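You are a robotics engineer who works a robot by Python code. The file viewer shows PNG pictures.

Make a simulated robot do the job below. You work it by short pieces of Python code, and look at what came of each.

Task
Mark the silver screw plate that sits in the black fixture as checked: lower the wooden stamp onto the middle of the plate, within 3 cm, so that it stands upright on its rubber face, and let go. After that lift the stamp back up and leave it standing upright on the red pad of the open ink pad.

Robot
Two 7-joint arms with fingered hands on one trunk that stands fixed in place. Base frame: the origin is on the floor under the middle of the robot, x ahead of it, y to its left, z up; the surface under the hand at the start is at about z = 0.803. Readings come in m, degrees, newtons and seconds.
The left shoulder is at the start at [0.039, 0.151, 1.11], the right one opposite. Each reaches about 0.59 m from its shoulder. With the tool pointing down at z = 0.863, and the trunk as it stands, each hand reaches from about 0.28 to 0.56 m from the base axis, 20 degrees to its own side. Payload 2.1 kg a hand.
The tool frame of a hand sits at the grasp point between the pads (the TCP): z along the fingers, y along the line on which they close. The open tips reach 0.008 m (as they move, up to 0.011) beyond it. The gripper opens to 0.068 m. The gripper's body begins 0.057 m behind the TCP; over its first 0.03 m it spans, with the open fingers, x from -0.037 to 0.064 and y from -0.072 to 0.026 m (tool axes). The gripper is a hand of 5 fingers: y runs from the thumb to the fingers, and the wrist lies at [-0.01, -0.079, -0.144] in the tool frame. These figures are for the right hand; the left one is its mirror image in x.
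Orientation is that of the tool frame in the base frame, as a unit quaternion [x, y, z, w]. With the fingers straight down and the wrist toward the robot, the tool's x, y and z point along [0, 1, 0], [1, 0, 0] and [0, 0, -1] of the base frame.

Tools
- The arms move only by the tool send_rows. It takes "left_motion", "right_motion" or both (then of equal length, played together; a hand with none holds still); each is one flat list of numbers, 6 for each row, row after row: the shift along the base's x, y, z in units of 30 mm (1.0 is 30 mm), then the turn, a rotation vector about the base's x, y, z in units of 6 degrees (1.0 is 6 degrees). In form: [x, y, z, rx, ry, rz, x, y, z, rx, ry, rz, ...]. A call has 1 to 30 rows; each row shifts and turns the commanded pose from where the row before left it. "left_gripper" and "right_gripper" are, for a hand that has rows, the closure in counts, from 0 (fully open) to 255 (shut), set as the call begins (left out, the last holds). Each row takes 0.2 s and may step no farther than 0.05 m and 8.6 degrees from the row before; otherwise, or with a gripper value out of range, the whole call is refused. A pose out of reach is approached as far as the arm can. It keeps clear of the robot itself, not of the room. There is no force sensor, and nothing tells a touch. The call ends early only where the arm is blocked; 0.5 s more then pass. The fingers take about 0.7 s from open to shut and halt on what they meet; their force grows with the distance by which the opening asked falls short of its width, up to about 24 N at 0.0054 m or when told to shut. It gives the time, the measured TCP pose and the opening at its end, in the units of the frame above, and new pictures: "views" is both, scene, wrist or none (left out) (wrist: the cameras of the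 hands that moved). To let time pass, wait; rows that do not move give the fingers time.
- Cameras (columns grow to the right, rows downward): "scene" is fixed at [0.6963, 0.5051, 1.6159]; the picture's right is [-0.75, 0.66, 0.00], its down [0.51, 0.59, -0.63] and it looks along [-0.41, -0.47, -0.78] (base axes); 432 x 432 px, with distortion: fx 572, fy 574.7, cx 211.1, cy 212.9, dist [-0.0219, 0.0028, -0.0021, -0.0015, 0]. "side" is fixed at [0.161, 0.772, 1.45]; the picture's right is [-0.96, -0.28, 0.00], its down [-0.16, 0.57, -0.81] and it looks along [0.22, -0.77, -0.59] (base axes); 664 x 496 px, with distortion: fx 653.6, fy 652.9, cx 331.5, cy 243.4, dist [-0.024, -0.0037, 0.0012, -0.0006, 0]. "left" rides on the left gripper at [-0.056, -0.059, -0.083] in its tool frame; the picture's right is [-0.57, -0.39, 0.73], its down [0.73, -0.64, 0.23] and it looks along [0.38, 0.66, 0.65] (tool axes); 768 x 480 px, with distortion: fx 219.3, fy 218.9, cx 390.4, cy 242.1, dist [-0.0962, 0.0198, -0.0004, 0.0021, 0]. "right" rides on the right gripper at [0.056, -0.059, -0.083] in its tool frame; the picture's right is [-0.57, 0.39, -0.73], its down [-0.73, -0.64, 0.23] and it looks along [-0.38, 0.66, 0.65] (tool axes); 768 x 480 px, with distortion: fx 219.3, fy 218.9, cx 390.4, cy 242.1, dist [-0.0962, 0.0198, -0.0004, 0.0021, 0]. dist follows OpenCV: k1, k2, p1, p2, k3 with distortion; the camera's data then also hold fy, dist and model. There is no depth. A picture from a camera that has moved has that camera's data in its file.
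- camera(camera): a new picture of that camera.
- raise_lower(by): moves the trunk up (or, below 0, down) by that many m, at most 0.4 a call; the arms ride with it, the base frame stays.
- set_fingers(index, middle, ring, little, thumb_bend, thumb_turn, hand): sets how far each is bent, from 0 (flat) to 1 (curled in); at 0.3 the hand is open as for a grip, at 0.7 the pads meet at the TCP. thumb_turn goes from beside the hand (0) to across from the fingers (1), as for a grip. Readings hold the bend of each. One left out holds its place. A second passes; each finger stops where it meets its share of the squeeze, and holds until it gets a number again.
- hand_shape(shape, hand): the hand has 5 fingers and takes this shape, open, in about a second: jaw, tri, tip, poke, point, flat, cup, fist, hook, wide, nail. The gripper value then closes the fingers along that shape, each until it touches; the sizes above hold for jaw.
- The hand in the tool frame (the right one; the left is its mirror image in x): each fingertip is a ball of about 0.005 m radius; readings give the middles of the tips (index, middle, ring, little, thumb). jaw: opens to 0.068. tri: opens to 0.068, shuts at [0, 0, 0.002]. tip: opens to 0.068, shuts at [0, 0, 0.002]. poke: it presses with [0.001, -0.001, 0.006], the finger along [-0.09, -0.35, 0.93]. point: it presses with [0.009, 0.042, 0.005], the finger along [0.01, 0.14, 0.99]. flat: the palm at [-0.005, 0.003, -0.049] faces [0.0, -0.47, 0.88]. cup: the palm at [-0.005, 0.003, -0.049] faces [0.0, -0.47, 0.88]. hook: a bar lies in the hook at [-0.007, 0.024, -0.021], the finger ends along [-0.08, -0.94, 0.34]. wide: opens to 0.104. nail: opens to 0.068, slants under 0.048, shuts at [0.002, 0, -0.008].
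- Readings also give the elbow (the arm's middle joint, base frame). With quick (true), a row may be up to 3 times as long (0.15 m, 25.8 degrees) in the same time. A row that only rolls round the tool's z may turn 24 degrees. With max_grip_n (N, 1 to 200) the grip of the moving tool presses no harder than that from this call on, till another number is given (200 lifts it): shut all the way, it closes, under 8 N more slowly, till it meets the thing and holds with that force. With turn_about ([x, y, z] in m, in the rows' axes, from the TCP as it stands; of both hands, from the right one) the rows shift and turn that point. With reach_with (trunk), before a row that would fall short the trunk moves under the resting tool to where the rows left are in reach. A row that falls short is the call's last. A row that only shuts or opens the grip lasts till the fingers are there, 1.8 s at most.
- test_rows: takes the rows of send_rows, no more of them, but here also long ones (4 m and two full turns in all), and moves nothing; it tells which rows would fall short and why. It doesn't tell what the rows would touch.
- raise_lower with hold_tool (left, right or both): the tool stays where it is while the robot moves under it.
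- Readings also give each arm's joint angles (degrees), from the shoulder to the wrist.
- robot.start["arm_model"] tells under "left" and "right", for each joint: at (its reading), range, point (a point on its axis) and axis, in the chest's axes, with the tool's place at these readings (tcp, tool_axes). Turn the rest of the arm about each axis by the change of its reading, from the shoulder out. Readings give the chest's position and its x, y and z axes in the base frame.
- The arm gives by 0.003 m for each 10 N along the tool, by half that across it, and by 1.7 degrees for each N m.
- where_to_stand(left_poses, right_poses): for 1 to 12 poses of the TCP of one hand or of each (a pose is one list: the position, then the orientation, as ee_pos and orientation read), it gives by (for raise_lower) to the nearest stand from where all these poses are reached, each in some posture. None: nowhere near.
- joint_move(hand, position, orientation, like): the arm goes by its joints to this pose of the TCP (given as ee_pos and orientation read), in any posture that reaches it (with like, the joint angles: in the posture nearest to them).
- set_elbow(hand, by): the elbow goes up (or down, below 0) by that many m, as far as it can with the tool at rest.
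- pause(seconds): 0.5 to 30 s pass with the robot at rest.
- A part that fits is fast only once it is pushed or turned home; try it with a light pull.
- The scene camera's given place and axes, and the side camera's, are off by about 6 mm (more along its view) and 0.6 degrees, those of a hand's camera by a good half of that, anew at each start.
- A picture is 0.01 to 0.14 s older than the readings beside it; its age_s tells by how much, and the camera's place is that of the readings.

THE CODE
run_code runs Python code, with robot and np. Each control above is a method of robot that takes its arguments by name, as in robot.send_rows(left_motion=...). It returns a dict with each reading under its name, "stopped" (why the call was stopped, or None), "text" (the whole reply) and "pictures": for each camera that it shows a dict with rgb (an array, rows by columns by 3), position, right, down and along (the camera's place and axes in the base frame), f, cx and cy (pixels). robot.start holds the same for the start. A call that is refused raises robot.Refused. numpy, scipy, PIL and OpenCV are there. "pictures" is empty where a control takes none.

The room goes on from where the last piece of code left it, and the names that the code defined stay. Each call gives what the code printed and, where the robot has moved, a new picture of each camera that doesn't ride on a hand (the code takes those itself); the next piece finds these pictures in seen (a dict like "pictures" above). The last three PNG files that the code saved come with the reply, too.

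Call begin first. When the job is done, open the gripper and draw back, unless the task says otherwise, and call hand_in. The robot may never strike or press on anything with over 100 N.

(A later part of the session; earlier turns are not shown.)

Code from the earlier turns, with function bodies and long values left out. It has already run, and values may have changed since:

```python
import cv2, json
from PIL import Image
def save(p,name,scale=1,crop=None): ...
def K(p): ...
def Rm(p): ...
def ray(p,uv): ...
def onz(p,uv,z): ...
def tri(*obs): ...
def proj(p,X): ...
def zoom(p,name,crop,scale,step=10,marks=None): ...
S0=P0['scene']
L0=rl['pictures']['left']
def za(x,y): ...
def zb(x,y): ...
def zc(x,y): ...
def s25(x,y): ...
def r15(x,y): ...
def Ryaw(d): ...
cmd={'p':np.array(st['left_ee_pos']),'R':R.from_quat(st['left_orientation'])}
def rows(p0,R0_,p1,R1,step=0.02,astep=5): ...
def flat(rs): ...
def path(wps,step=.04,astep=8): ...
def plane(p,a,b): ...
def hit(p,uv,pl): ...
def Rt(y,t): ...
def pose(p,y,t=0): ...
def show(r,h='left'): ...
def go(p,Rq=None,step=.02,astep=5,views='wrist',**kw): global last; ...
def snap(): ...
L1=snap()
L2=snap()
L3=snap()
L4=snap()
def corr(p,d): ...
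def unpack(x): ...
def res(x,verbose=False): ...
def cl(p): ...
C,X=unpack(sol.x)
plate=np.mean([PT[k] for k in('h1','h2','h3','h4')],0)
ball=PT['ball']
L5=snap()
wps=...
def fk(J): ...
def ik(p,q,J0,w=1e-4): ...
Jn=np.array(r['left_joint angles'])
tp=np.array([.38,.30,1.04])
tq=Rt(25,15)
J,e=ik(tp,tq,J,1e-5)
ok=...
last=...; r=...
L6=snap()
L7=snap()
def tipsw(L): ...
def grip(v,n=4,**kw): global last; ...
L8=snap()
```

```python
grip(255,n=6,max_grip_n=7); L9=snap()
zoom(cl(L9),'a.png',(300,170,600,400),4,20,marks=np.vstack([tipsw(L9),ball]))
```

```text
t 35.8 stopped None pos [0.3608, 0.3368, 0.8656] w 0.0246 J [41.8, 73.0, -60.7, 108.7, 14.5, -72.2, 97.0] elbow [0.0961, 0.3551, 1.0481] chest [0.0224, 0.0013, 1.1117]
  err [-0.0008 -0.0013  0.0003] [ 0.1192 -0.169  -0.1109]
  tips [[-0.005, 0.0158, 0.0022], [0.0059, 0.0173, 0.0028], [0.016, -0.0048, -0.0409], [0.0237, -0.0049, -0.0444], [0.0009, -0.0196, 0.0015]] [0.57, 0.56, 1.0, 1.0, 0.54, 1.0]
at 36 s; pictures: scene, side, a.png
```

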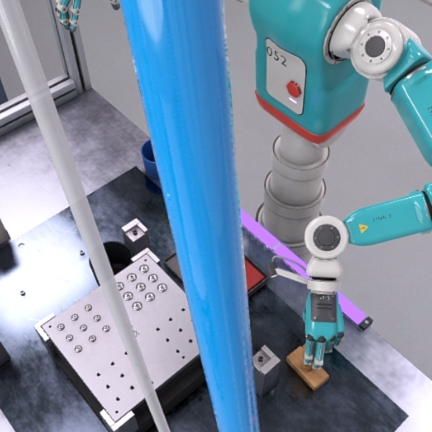

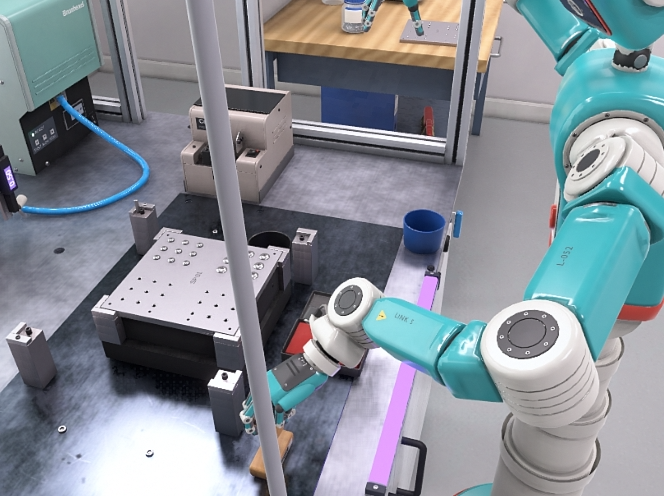

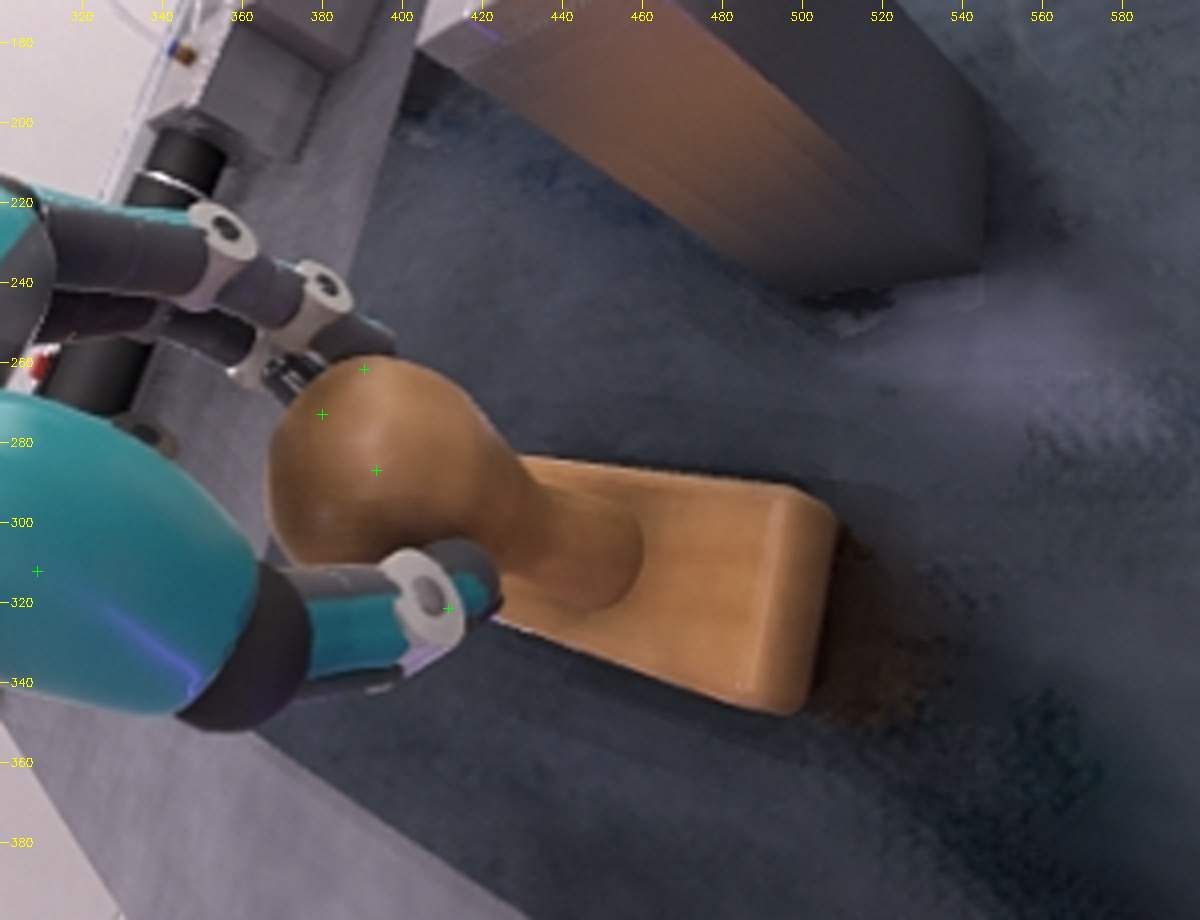

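```python
go(cmd['p']+[0,0,.02],step=.005); L10=snap()
zoom(cl(L10),'a.png',(300,170,600,400),4,20)
```

```text
t 37.7 stopped None pos [0.3622, 0.3385, 0.8874] w 0.0247 J [43.6, 75.1, -59.0, 111.6, 17.8, -74.3, 94.6] elbow [0.0943, 0.3582, 1.0583] chest [0.0224, 0.0013, 1.1117]
  err [0.0006 0.0004 0.0021] [ 0.1192 -0.169  -0.1109]
at 38 s; pictures: scene, side, a.png
```

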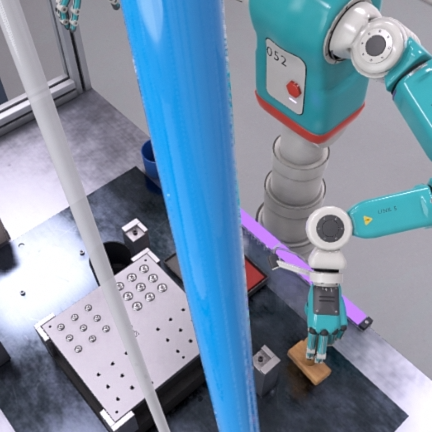

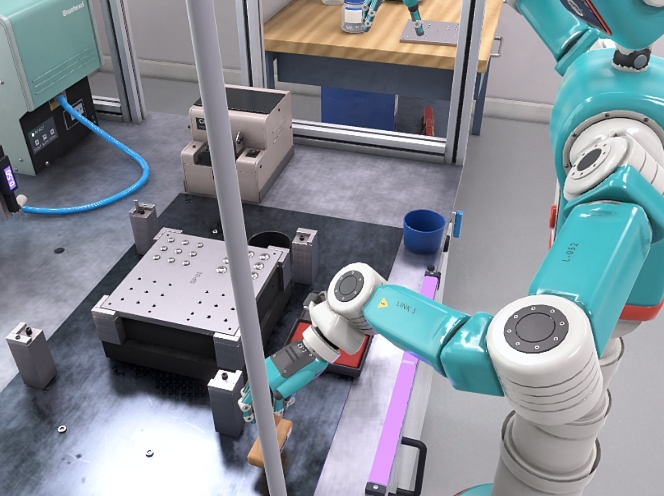

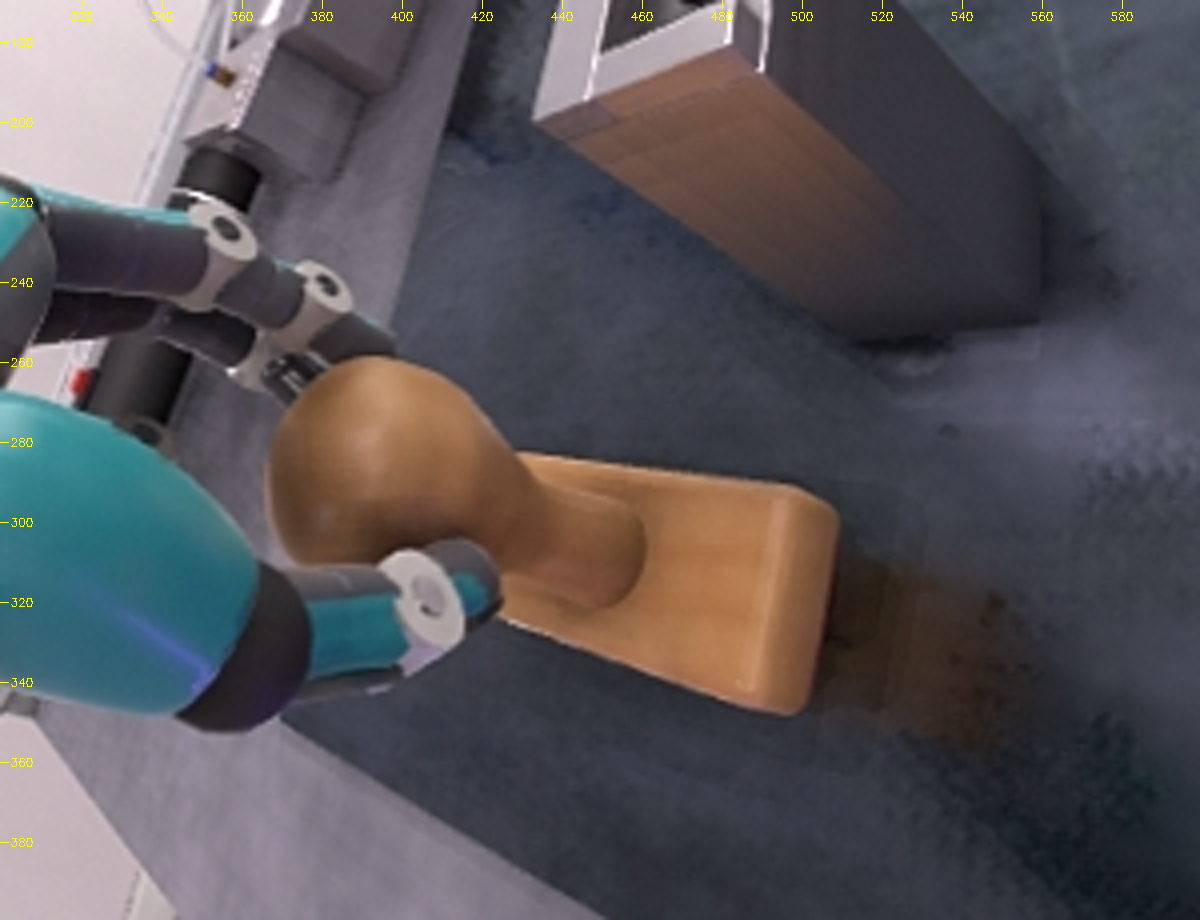

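```python
go((.3616,.338,.995),step=.015)
for uv in [(827,361),(864,389),(861,329),(764,315),(743,301),(790,288),(759,425),(713,370),(761,368)]:
    print(uv,onz(cl(L3),r15(*uv),.8915)-plate)
print('head radius',np.linalg.norm(onz(cl(L3),r15(812,361),.891)-onz(cl(L3),r15(843,361),.891))/2)
L11=snap()
zoom(cl(L11),'a.png',(300,170,600,400),4,20)
D=robot.camera(camera='side')['pictures']['side']; zoom(corr(D,C['D']),'b.png',(190,260,340,420),6,10)
```

```text
t 40.1 stopped None pos [0.3621, 0.3397, 0.9952] w 0.0253 J [57.2, 79.6, -47.4, 118.4, 35.6, -87.8, 78.5] elbow [0.0963, 0.3656, 1.0887] chest [0.0225, 0.0013, 1.1117]
  err [0.0005 0.0017 0.0002] [ 0.0004 -0.1197 -0.0731]
(827, 361) [-0.0269 -0.0252  0.001 ]
(864, 389) [-0.0503 -0.0251  0.001 ]
(861, 329) [-0.027  -0.0469  0.001 ]
(764, 315) [ 0.027  -0.0251  0.001 ]
(743, 301) [ 0.0503 -0.0245  0.001 ]
(790, 288) [ 0.0264 -0.0471  0.001 ]
(759, 425) [-0.0275  0.0231  0.001 ]
(713, 370) [0.0264 0.0229 0.001 ]
(761, 368) [-0.0006  0.0002  0.001 ]
head radius 0.00755883994216661
at 41 s; pictures: scene, side, a.png, b.png
```

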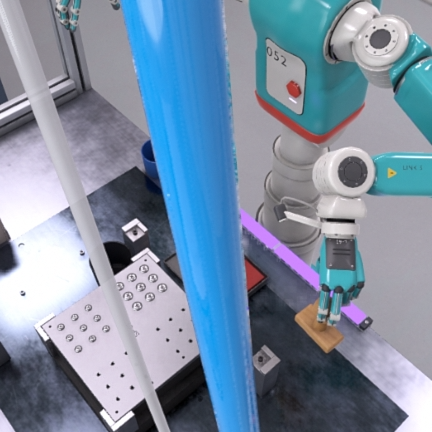

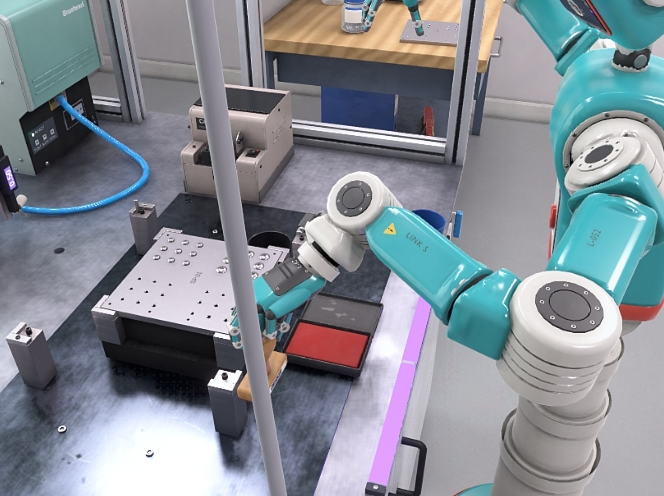

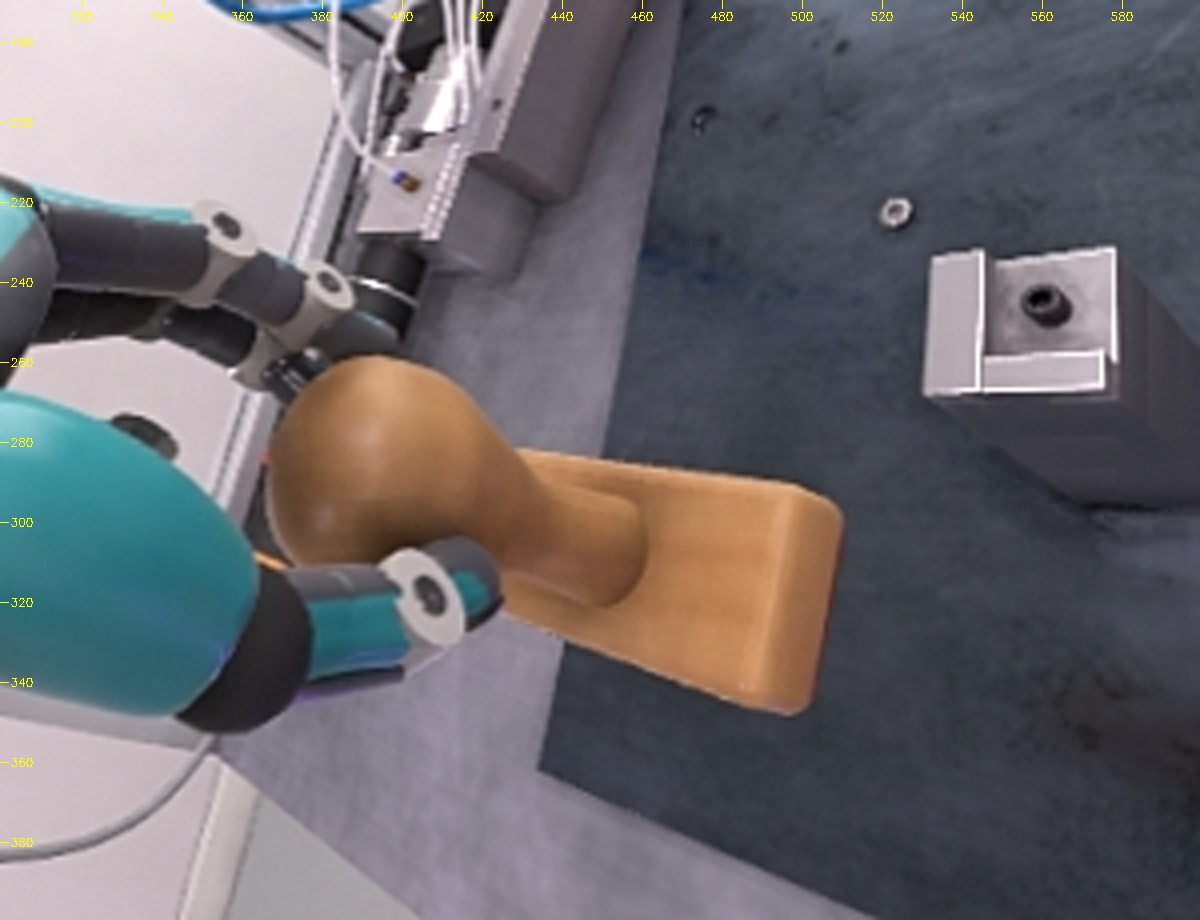

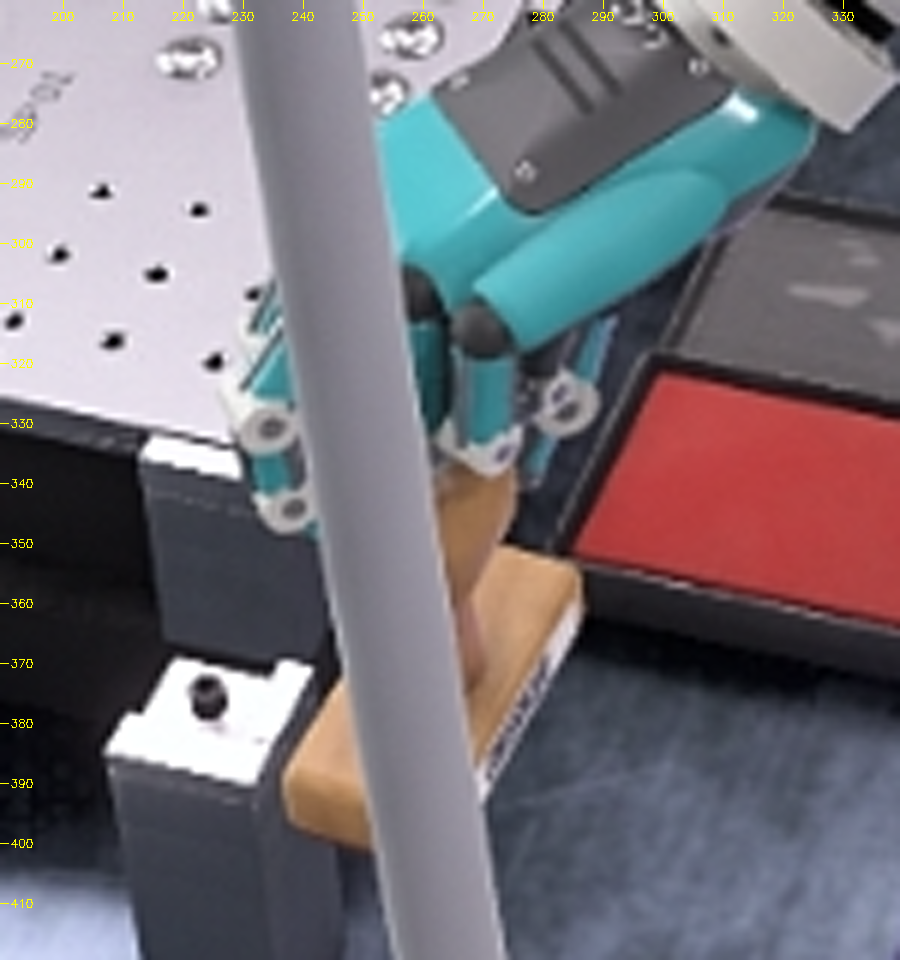

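```python
def ze(x,y): return (300+x/4-.5,170+y/4-.5)
print('post foot',tri((cl(L4),(330+1038/4-.5,190+330/4-.5)),(cl(L5),ze(1086,357)),(cl(L7),ze(982,273)),(cl(L10),ze(1040,322)),(cl(L2),r15(711,618))))
print('nut',tri((cl(L11),ze(896,213)),(cl(L1),r15(711,389)),(cl(L3),r15(646,597)),(cl(L0),za(158,777))))
print('mat corner',tri((cl(L11),ze(538,770)),(cl(L1),r15(661,605)),(corr(S0,C['S']),s25(1020,1041)),(cl(L0),r15(689,529))))
tgt=plate+[.004,.008,0]
go((.45,.25,.995),Rt(22,15),step=.015,astep=3); go((tgt[0],tgt[1],.985),Rt(0,15),step=.015,astep=3)
L12=snap(); zoom(cl(L12),'a.png',(300,120,660,400),3.5,20,marks=[plate])
D=robot.camera(camera='side')['pictures']['side']; zoom(corr(D,C['D']),'b.png',(110,160,290,340),6,10,marks=[plate])
```

```text
post foot (array([0.406 , 0.2876, 0.8158]), [0.0021, 0.0006, 0.0016, 0.0009, 0.0016])
nut (array([0.5001, 0.3727, 0.809 ]), [0.0008, 0.0007, 0.0001, 0.0009])
mat corner (array([0.3019, 0.4822, 0.8031]), [0.0012, 0.0004, 0.0007, 0.0009])
t 43.6 stopped None pos [0.4503, 0.2506, 0.9947] w 0.0251 J [66.0, 55.2, -50.0, 101.9, 32.5, -79.9, 57.9] elbow [0.1696, 0.319, 1.0597] chest [0.0238, 0.0007, 1.1109]
  err [ 0.0003  0.0006 -0.0003] [-0.2667 -0.1211  0.1646]
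t 46.0 stopped None pos [0.5364, 0.1627, 0.9847] w 0.0243 J [77.5, 30.9, -56.6, 66.4, 40.5, -58.9, 31.8] elbow [0.2316, 0.2451, 1.0638] chest [0.0241, 0.0001, 1.1089]
  err [-0.0013  0.0002 -0.0003] [-0.0803 -0.034  -0.0106]
at 46 s; pictures: scene, side, a.png, b.png
```

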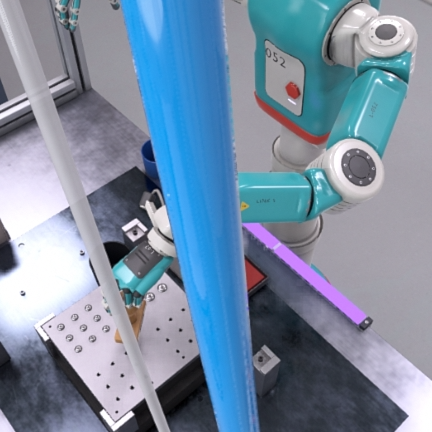

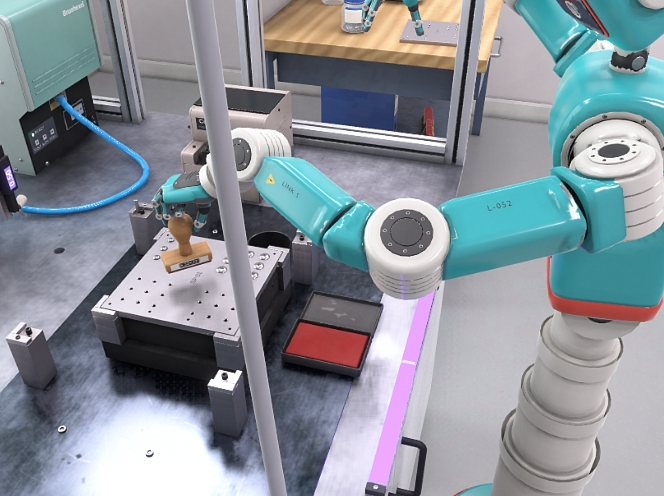

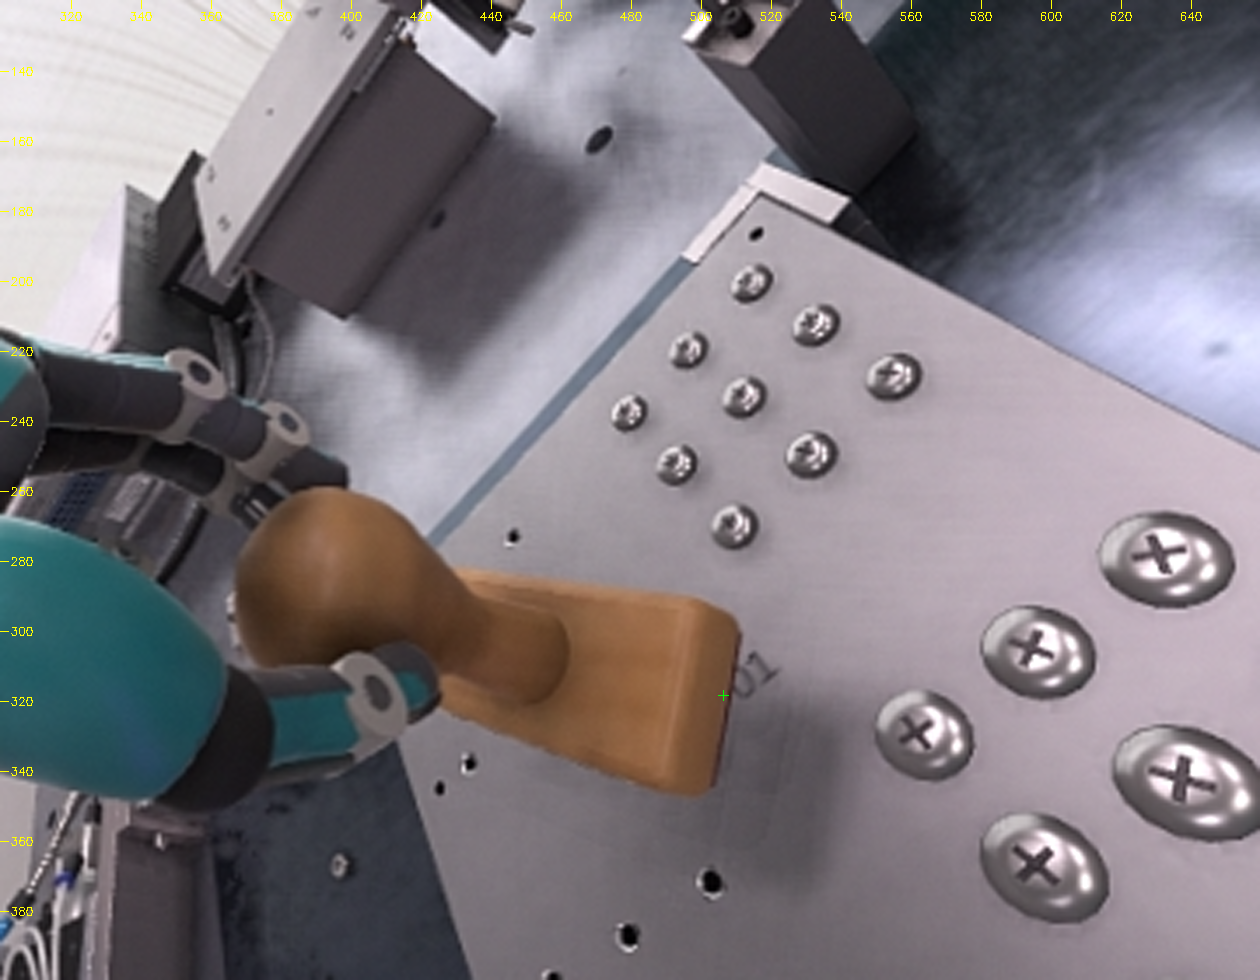

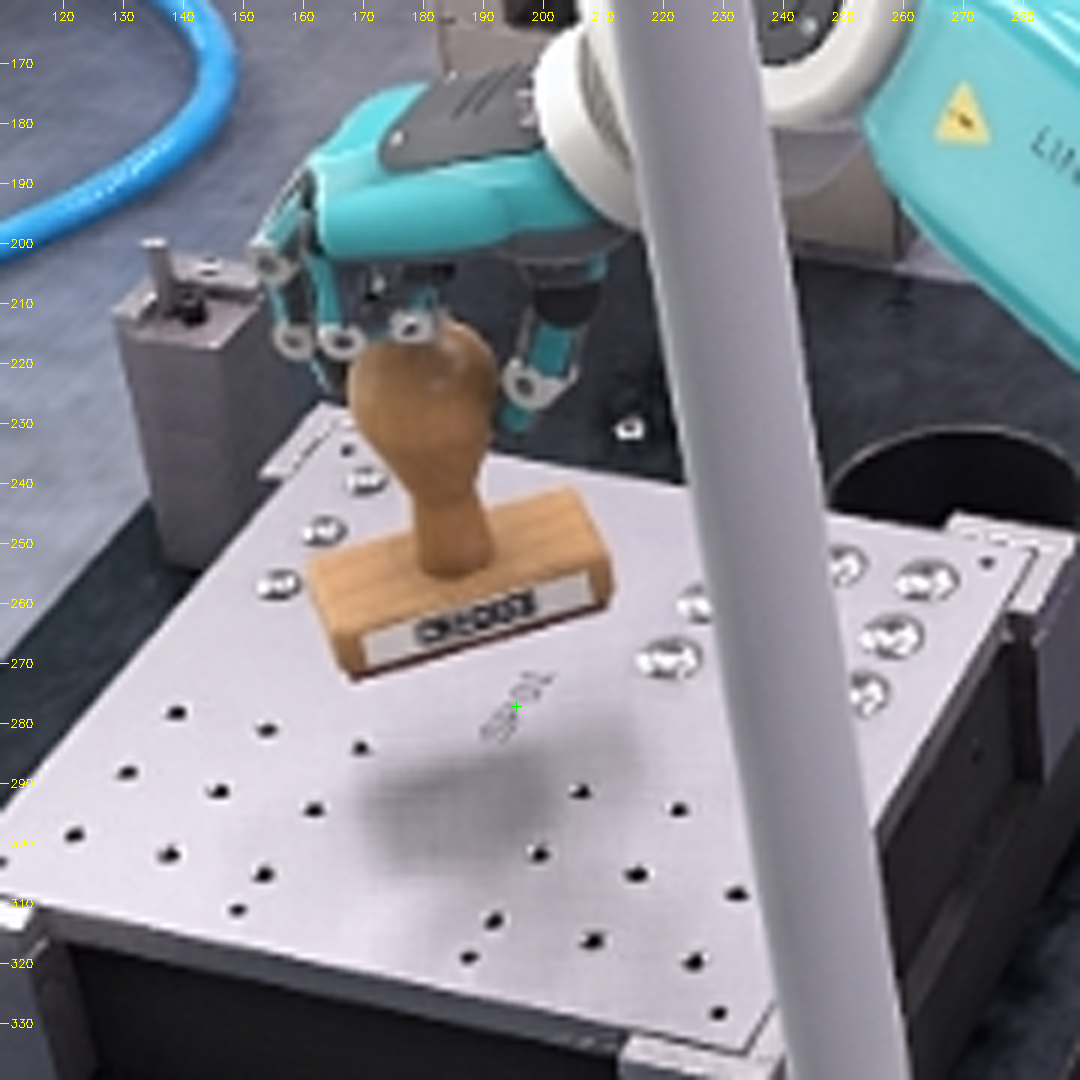

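```python
def zf(x,y): return (300+x/3.5-.5,120+y/3.5-.5)
def zg(x,y): return (110+x/6-.5,160+y/6-.5)
Dc=corr(D,C['D'])
c1=tri((cl(L12),zf(713,787)),(Dc,zg(607,607)));print('rubber corner',c1)
print('top corner',tri((cl(L12),zf(697,597)),(Dc,zg(572,485))),tri((cl(L12),zf(657,783)),(Dc,zg(607,555))))
print('ball',tri((cl(L12),ze(383,471)),(Dc,zg(422,385))), L12['tp'])
print('holes',tri((cl(L12),zf(711,881)),(Dc,zg(582,791))),tri((cl(L12),zf(513,537)),(Dc,zg(361,748))))
print('other end at same z',onz(Dc,zg(355,682),c1[0][2]), onz(cl(L12),zf(741,632),c1[0][2]))
go((tgt[0],tgt[1],.962),step=.005)
L13=snap(); zoom(cl(L13),'a.png',(300,120,660,400),3.5,20,marks=[plate])
D=robot.camera(camera='side')['pictures']['side']; zoom(corr(D,C['D']),'b.png',(110,160,290,340),6,10,marks=[plate])
```

```text
rubber corner (array([0.5073, 0.1539, 0.9239]), [0.0003, 0.0003])
top corner (array([0.5239, 0.133 , 0.9395]), [0.0002, 0.0002]) (array([0.5055, 0.1546, 0.9393]), [0.0002, 0.0002])
ball (array([0.5376, 0.1643, 0.9841]), [0.0004, 0.0004]) [0.5364 0.1628 0.9845]
holes (array([0.5067, 0.1777, 0.8907]), [0.0, 0.0]) (array([0.5765, 0.1712, 0.898 ]), [0.0174, 0.0174])
other end at same z [0.5486 0.1928 0.9239] [0.5238 0.135  0.9239]
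t 47.9 stopped None pos [0.5368, 0.1632, 0.9621] w 0.0243 J [74.4, 30.5, -57.0, 65.5, 38.4, -55.6, 32.9] elbow [0.2294, 0.2416, 1.0512] chest [0.0241, 0.0001, 1.1089]
  err [-0.0009  0.0007  0.0001] [-0.1015 -0.034   0.1501]
at 48 s; pictures: scene, side, a.png, b.png
```

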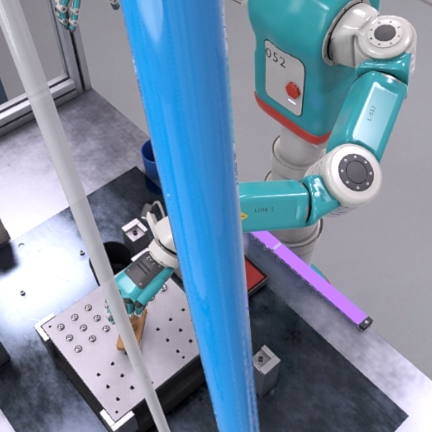

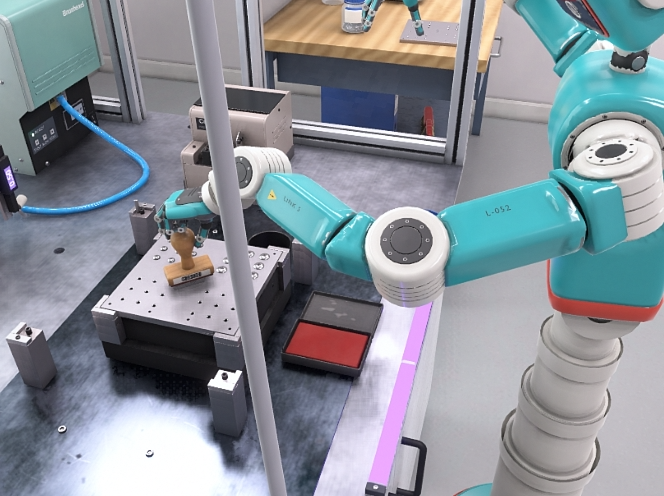

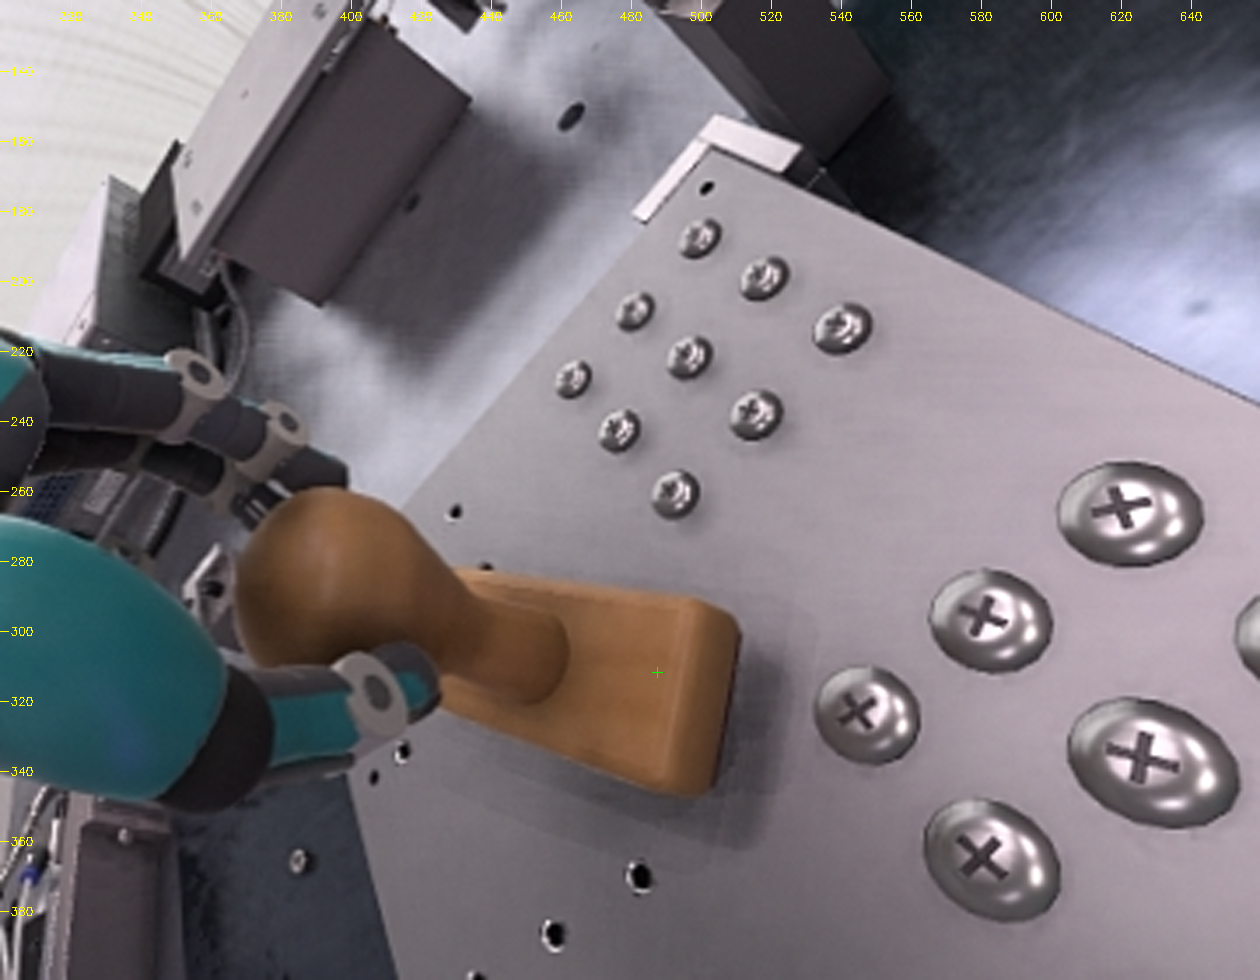

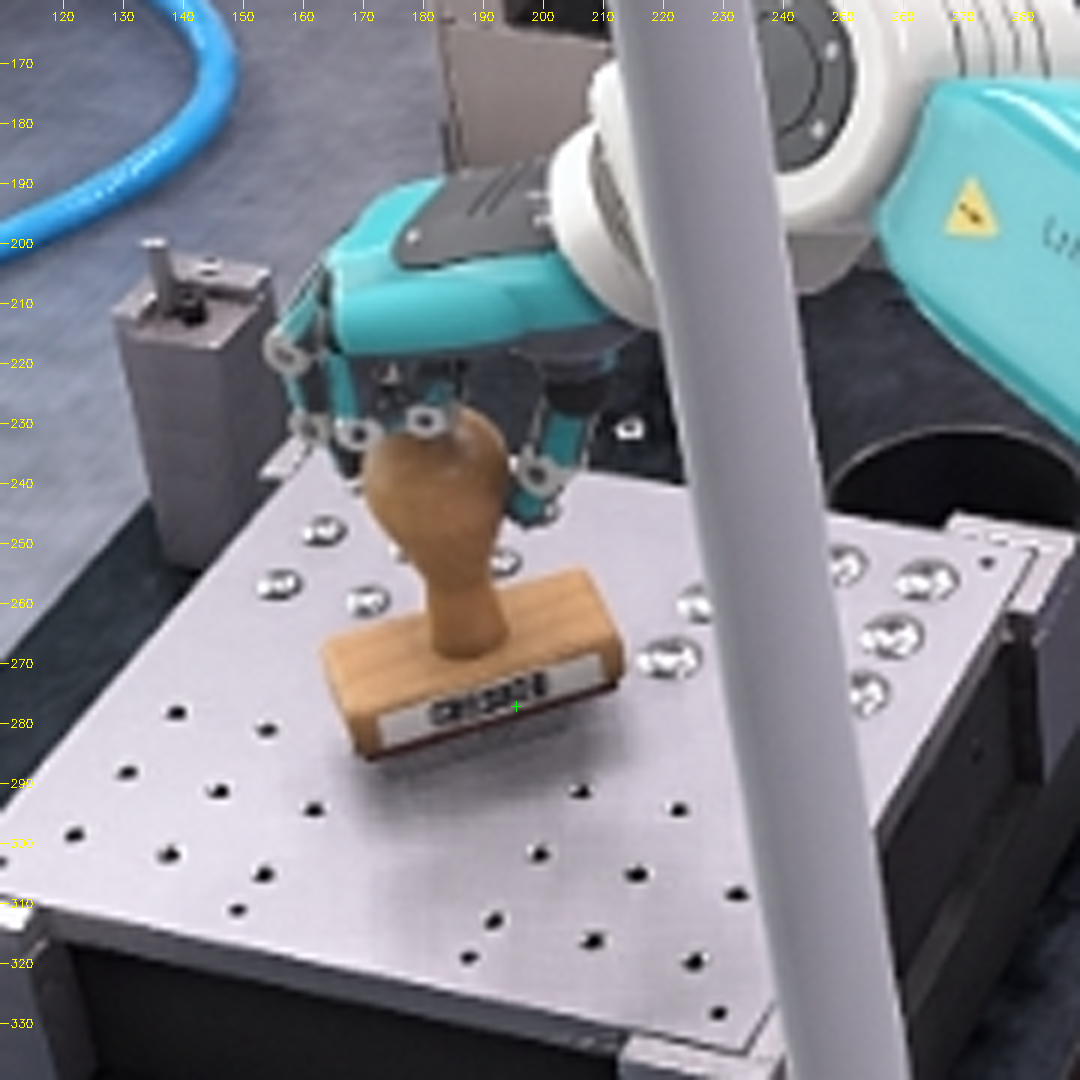

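```python
def side(): return corr(robot.camera(camera='side')['pictures']['side'],C['D'])
def strip(ps,crop,scale,name):
    Image.fromarray(np.hstack([cv2.resize(p['rgb'][crop[1]:crop[3],crop[0]:crop[2]],None,fx=scale,fy=scale,interpolation=cv2.INTER_CUBIC) for p in ps])).save(name)
def shift(a,b,box):
    g=lambda p:cv2.cvtColor(p['rgb'],cv2.COLOR_RGB2GRAY).astype(np.float32)[box[1]:box[3],box[0]:box[2]]
    W=np.eye(2,3,dtype=np.float32)
    try: _,W=cv2.findTransformECC(g(a),g(b),W,cv2.MOTION_TRANSLATION,(3,100,1e-5),None,3)
    except Exception: return None
    return W[:,2]
Ls=[L13];Ds=[side()]
for z in (.955,.9525,.9505):
    go((tgt[0],tgt[1],z),step=.002); Ls.append(snap()); Ds.append(side())
    print('in hand shift',shift(Ls[-2],Ls[-1],(440,295,505,330)),'side shift',shift(Ds[-2],Ds[-1],(172,268,210,286)))
strip(Ls[1:],(420,270,560,370),3.5,'a.png');strip(Ds[1:],(155,225,230,305),6,'b.png')
```

```text
t 49.5 stopped None pos [0.5362, 0.1613, 0.9564] w 0.0243 J [73.6, 30.2, -57.1, 65.0, 37.8, -54.6, 33.1] elbow [0.2309, 0.2442, 1.0476] chest [0.0241, 0.0001, 1.1089]
  err [-0.0015 -0.0012  0.0014] [-0.1015 -0.034   0.1501]
in hand shift [-0.1914 -0.0822] side shift [0.6854 3.553 ]
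t 50.6 stopped None pos [0.5376, 0.1623, 0.9541] w 0.0243 J [73.3, 30.3, -57.1, 64.9, 37.7, -54.3, 33.1] elbow [0.2304, 0.244, 1.0488] chest [0.0241, 0.0001, 1.1089]
  err [-0.0001 -0.0002  0.0016] [-0.1015 -0.034   0.1501]
in hand shift [-1.1438  0.8848] side shift [-0.2817  1.519 ]
t 51.8 stopped None pos [0.5356, 0.1626, 0.9528] w 0.0245 J [73.1, 30.4, -57.1, 65.0, 37.6, -54.2, 33.2] elbow [0.2304, 0.244, 1.0488] chest [0.0237, -0.0001, 1.109]
  err [-0.0021  0.0001  0.0023] [-0.0803 -0.034  -0.0106]
in hand shift [-1.6535  1.3993] side shift [-0.1584  0.8963]
at 52 s; pictures: scene, side, a.png, b.png
```

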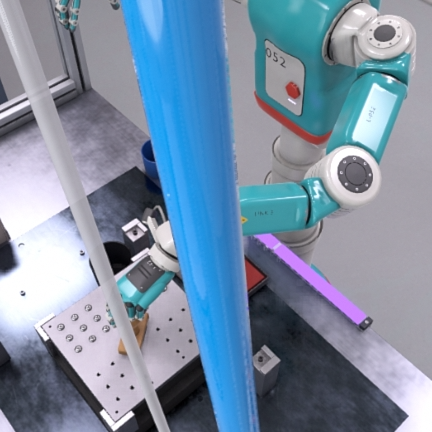

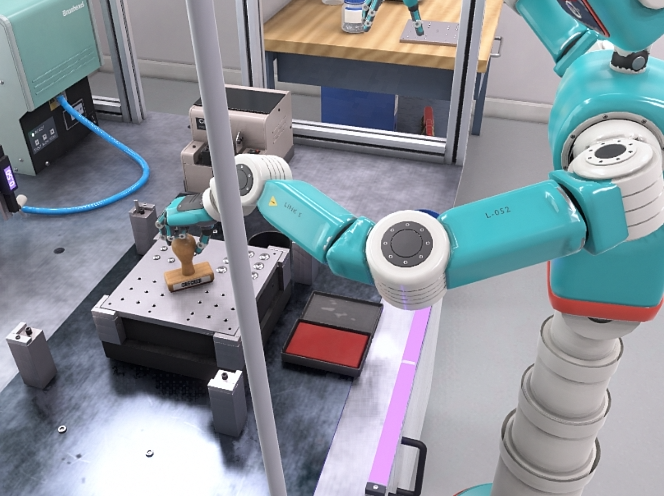

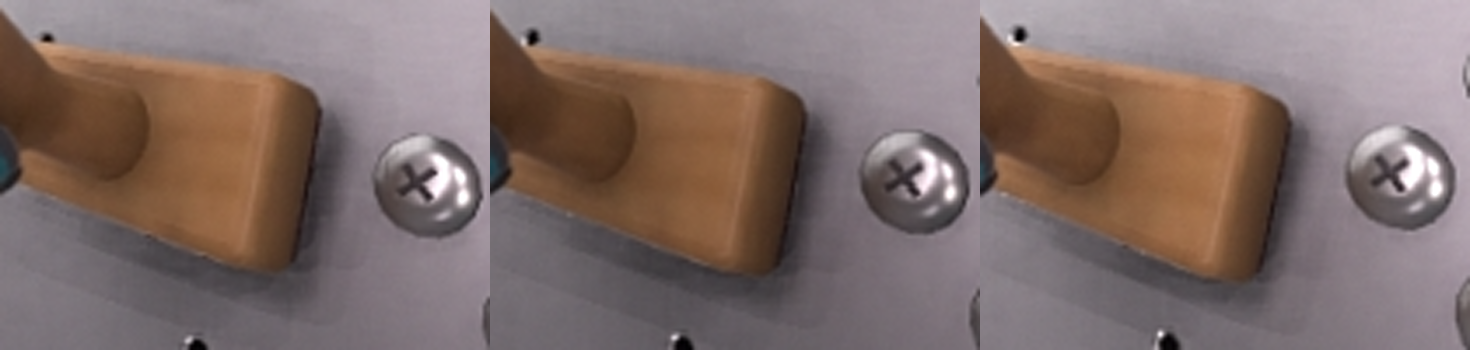

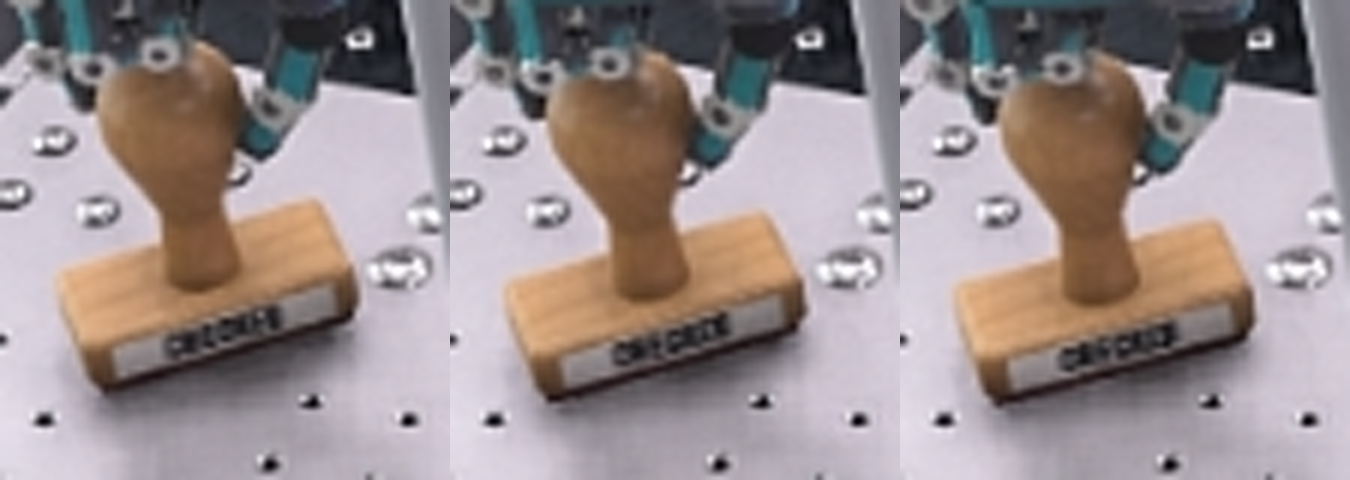

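```python
go((tgt[0],tgt[1],.9495),step=.002); Ls.append(snap()); Ds.append(side())
print('in hand shift',shift(Ls[-2],Ls[-1],(440,295,505,330)),'side shift',shift(Ds[-2],Ds[-1],(172,268,210,286)))
for v in (140,100,0):
    grip(v,n=3)
Ls.append(snap()); Ds.append(side())
print('in hand shift',shift(Ls[-2],Ls[-1],(440,295,505,330)),'side shift',shift(Ds[-2],Ds[-1],(172,268,210,286)))
strip(Ls[-2:],(340,220,560,380),3.2,'a.png');strip(Ds[-2:],(150,215,230,305),7,'b.png')
```

```text
t 53.0 stopped None pos [0.5373, 0.162, 0.9518] w 0.0252 J [73.0, 30.2, -57.1, 64.7, 37.5, -53.8, 33.1] elbow [0.2308, 0.2409, 1.0484] chest [0.0238, 0.0003, 1.1082]
  err [-0.0004 -0.0005  0.0023] [-0.0803 -0.1946 -0.0106]
in hand shift [-0.7795 -0.0329] side shift [-0.0228 -0.0352]
t 55.0 stopped None pos [0.537, 0.1622, 0.9508] w 0.0307 J [72.8, 30.3, -57.1, 65.0, 37.4, -53.9, 33.4] elbow [0.2278, 0.2419, 1.0469] chest [0.0245, -0.0002, 1.1097]
  err [-0.0007 -0.0003  0.0013] [-0.1015 -0.034   0.1501]
  tips [[-0.0059, 0.02, 0.0026], [0.005, 0.0205, 0.0024], [0.017, -0.0041, -0.0379], [0.0244, -0.0055, -0.0419], [0.0004, -0.0213, 0.0021]] [0.52, 0.52, 0.97, 0.97, 0.51, 1.0]
t 55.9 stopped None pos [0.537, 0.1622, 0.9508] w 0.0406 J [72.8, 30.3, -57.1, 65.0, 37.4, -53.9, 33.4] elbow [0.2278, 0.2419, 1.0469] chest [0.0245, -0.0002, 1.1097]
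  err [-0.0007 -0.0003  0.0013] [-0.1015 -0.034   0.1501]
  tips [[-0.0062, 0.025, 0.0039], [0.0047, 0.0251, 0.003], [0.0172, -0.0048, -0.0363], [0.0243, -0.0053, -0.0411], [0.0006, -0.0264, 0.0026]] [0.46, 0.46, 0.95, 0.96, 0.47, 1.0]
t 57.3 stopped None pos [0.537, 0.1622, 0.9508] w 0.0653 J [72.8, 30.3, -57.1, 65.0, 37.4, -53.9, 33.4] elbow [0.2278, 0.2419, 1.0469] chest [0.0245, -0.0002, 1.1097]
  err [-0.0007 -0.0003  0.0013] [-0.1015 -0.034   0.1501]
  tips [[-0.0063, 0.0387, 0.0024], [0.0046, 0.0387, 0.0014], [0.0172, -0.0048, -0.0363], [0.0243, -0.0053, -0.0411], [-0.0002, -0.0389, 0.0014]] [0.3, 0.3, 0.95, 0.96, 0.33, 0.97]
in hand shift [-1.9672 -0.7962] side shift [0.0179 0.1084]
at 58 s; pictures: scene, side, a.png, b.png
```

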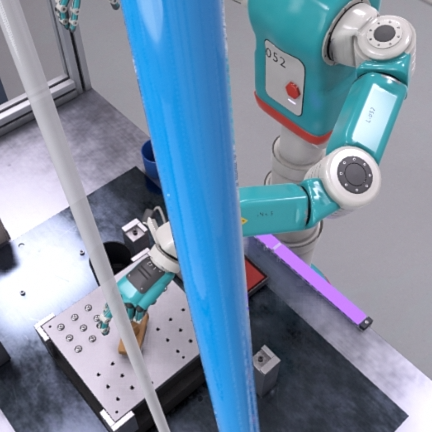

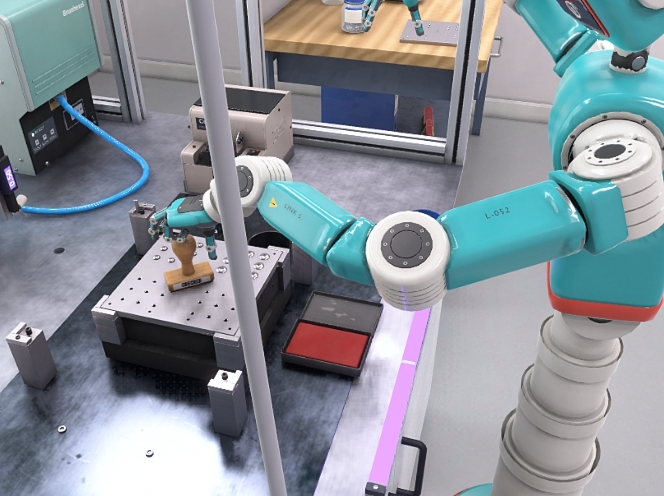

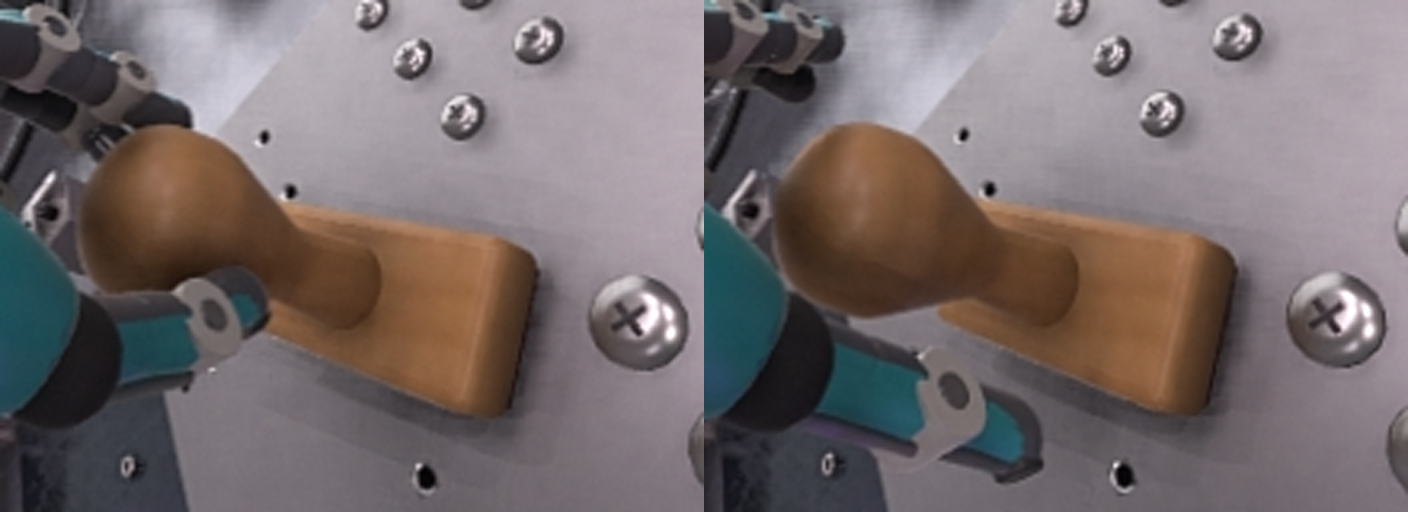

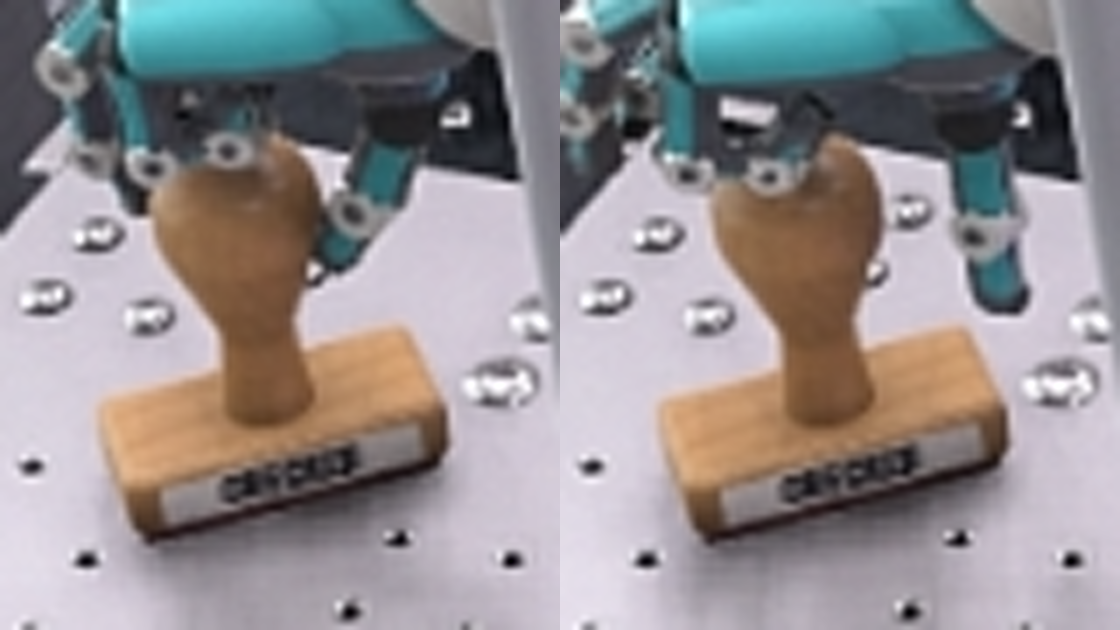

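```python
go((tgt[0]-.006,tgt[1],.995),step=.009); La=snap()
go((.51,tgt[1],1.04),step=.015); robot.pause(seconds=3); Lb=snap(); Dp=side()
zoom(cl(La),'a.png',(380,220,600,400),5,20,marks=[plate]); zoom(Dp,'b.png',(110,160,290,340),6,10,marks=[plate]); zoom(cl(Lb),'c.png',(380,150,700,420),4,20,marks=[plate])
```

```text
t 59.3 stopped None pos [0.5296, 0.1629, 0.9958] w 0.0653 J [77.4, 32.1, -55.2, 70.0, 40.1, -61.9, 32.5] elbow [0.2326, 0.2485, 1.0642] chest [0.0244, -0.0002, 1.1097]
  err [-0.0021  0.0004  0.0008] [-0.0803 -0.034  -0.0106]
t 61.0 stopped None pos [0.5097, 0.1616, 1.0407] w 0.0653 J [82.6, 36.3, -55.2, 79.2, 44.1, -70.9, 34.9] elbow [0.2251, 0.2609, 1.0811] chest [0.0242, -0.0001, 1.1101]
  err [-0.0003 -0.0009  0.0007] [-0.1015 -0.034   0.1501]
at 65 s; pictures: scene, side, a.png, b.png, c.png
```

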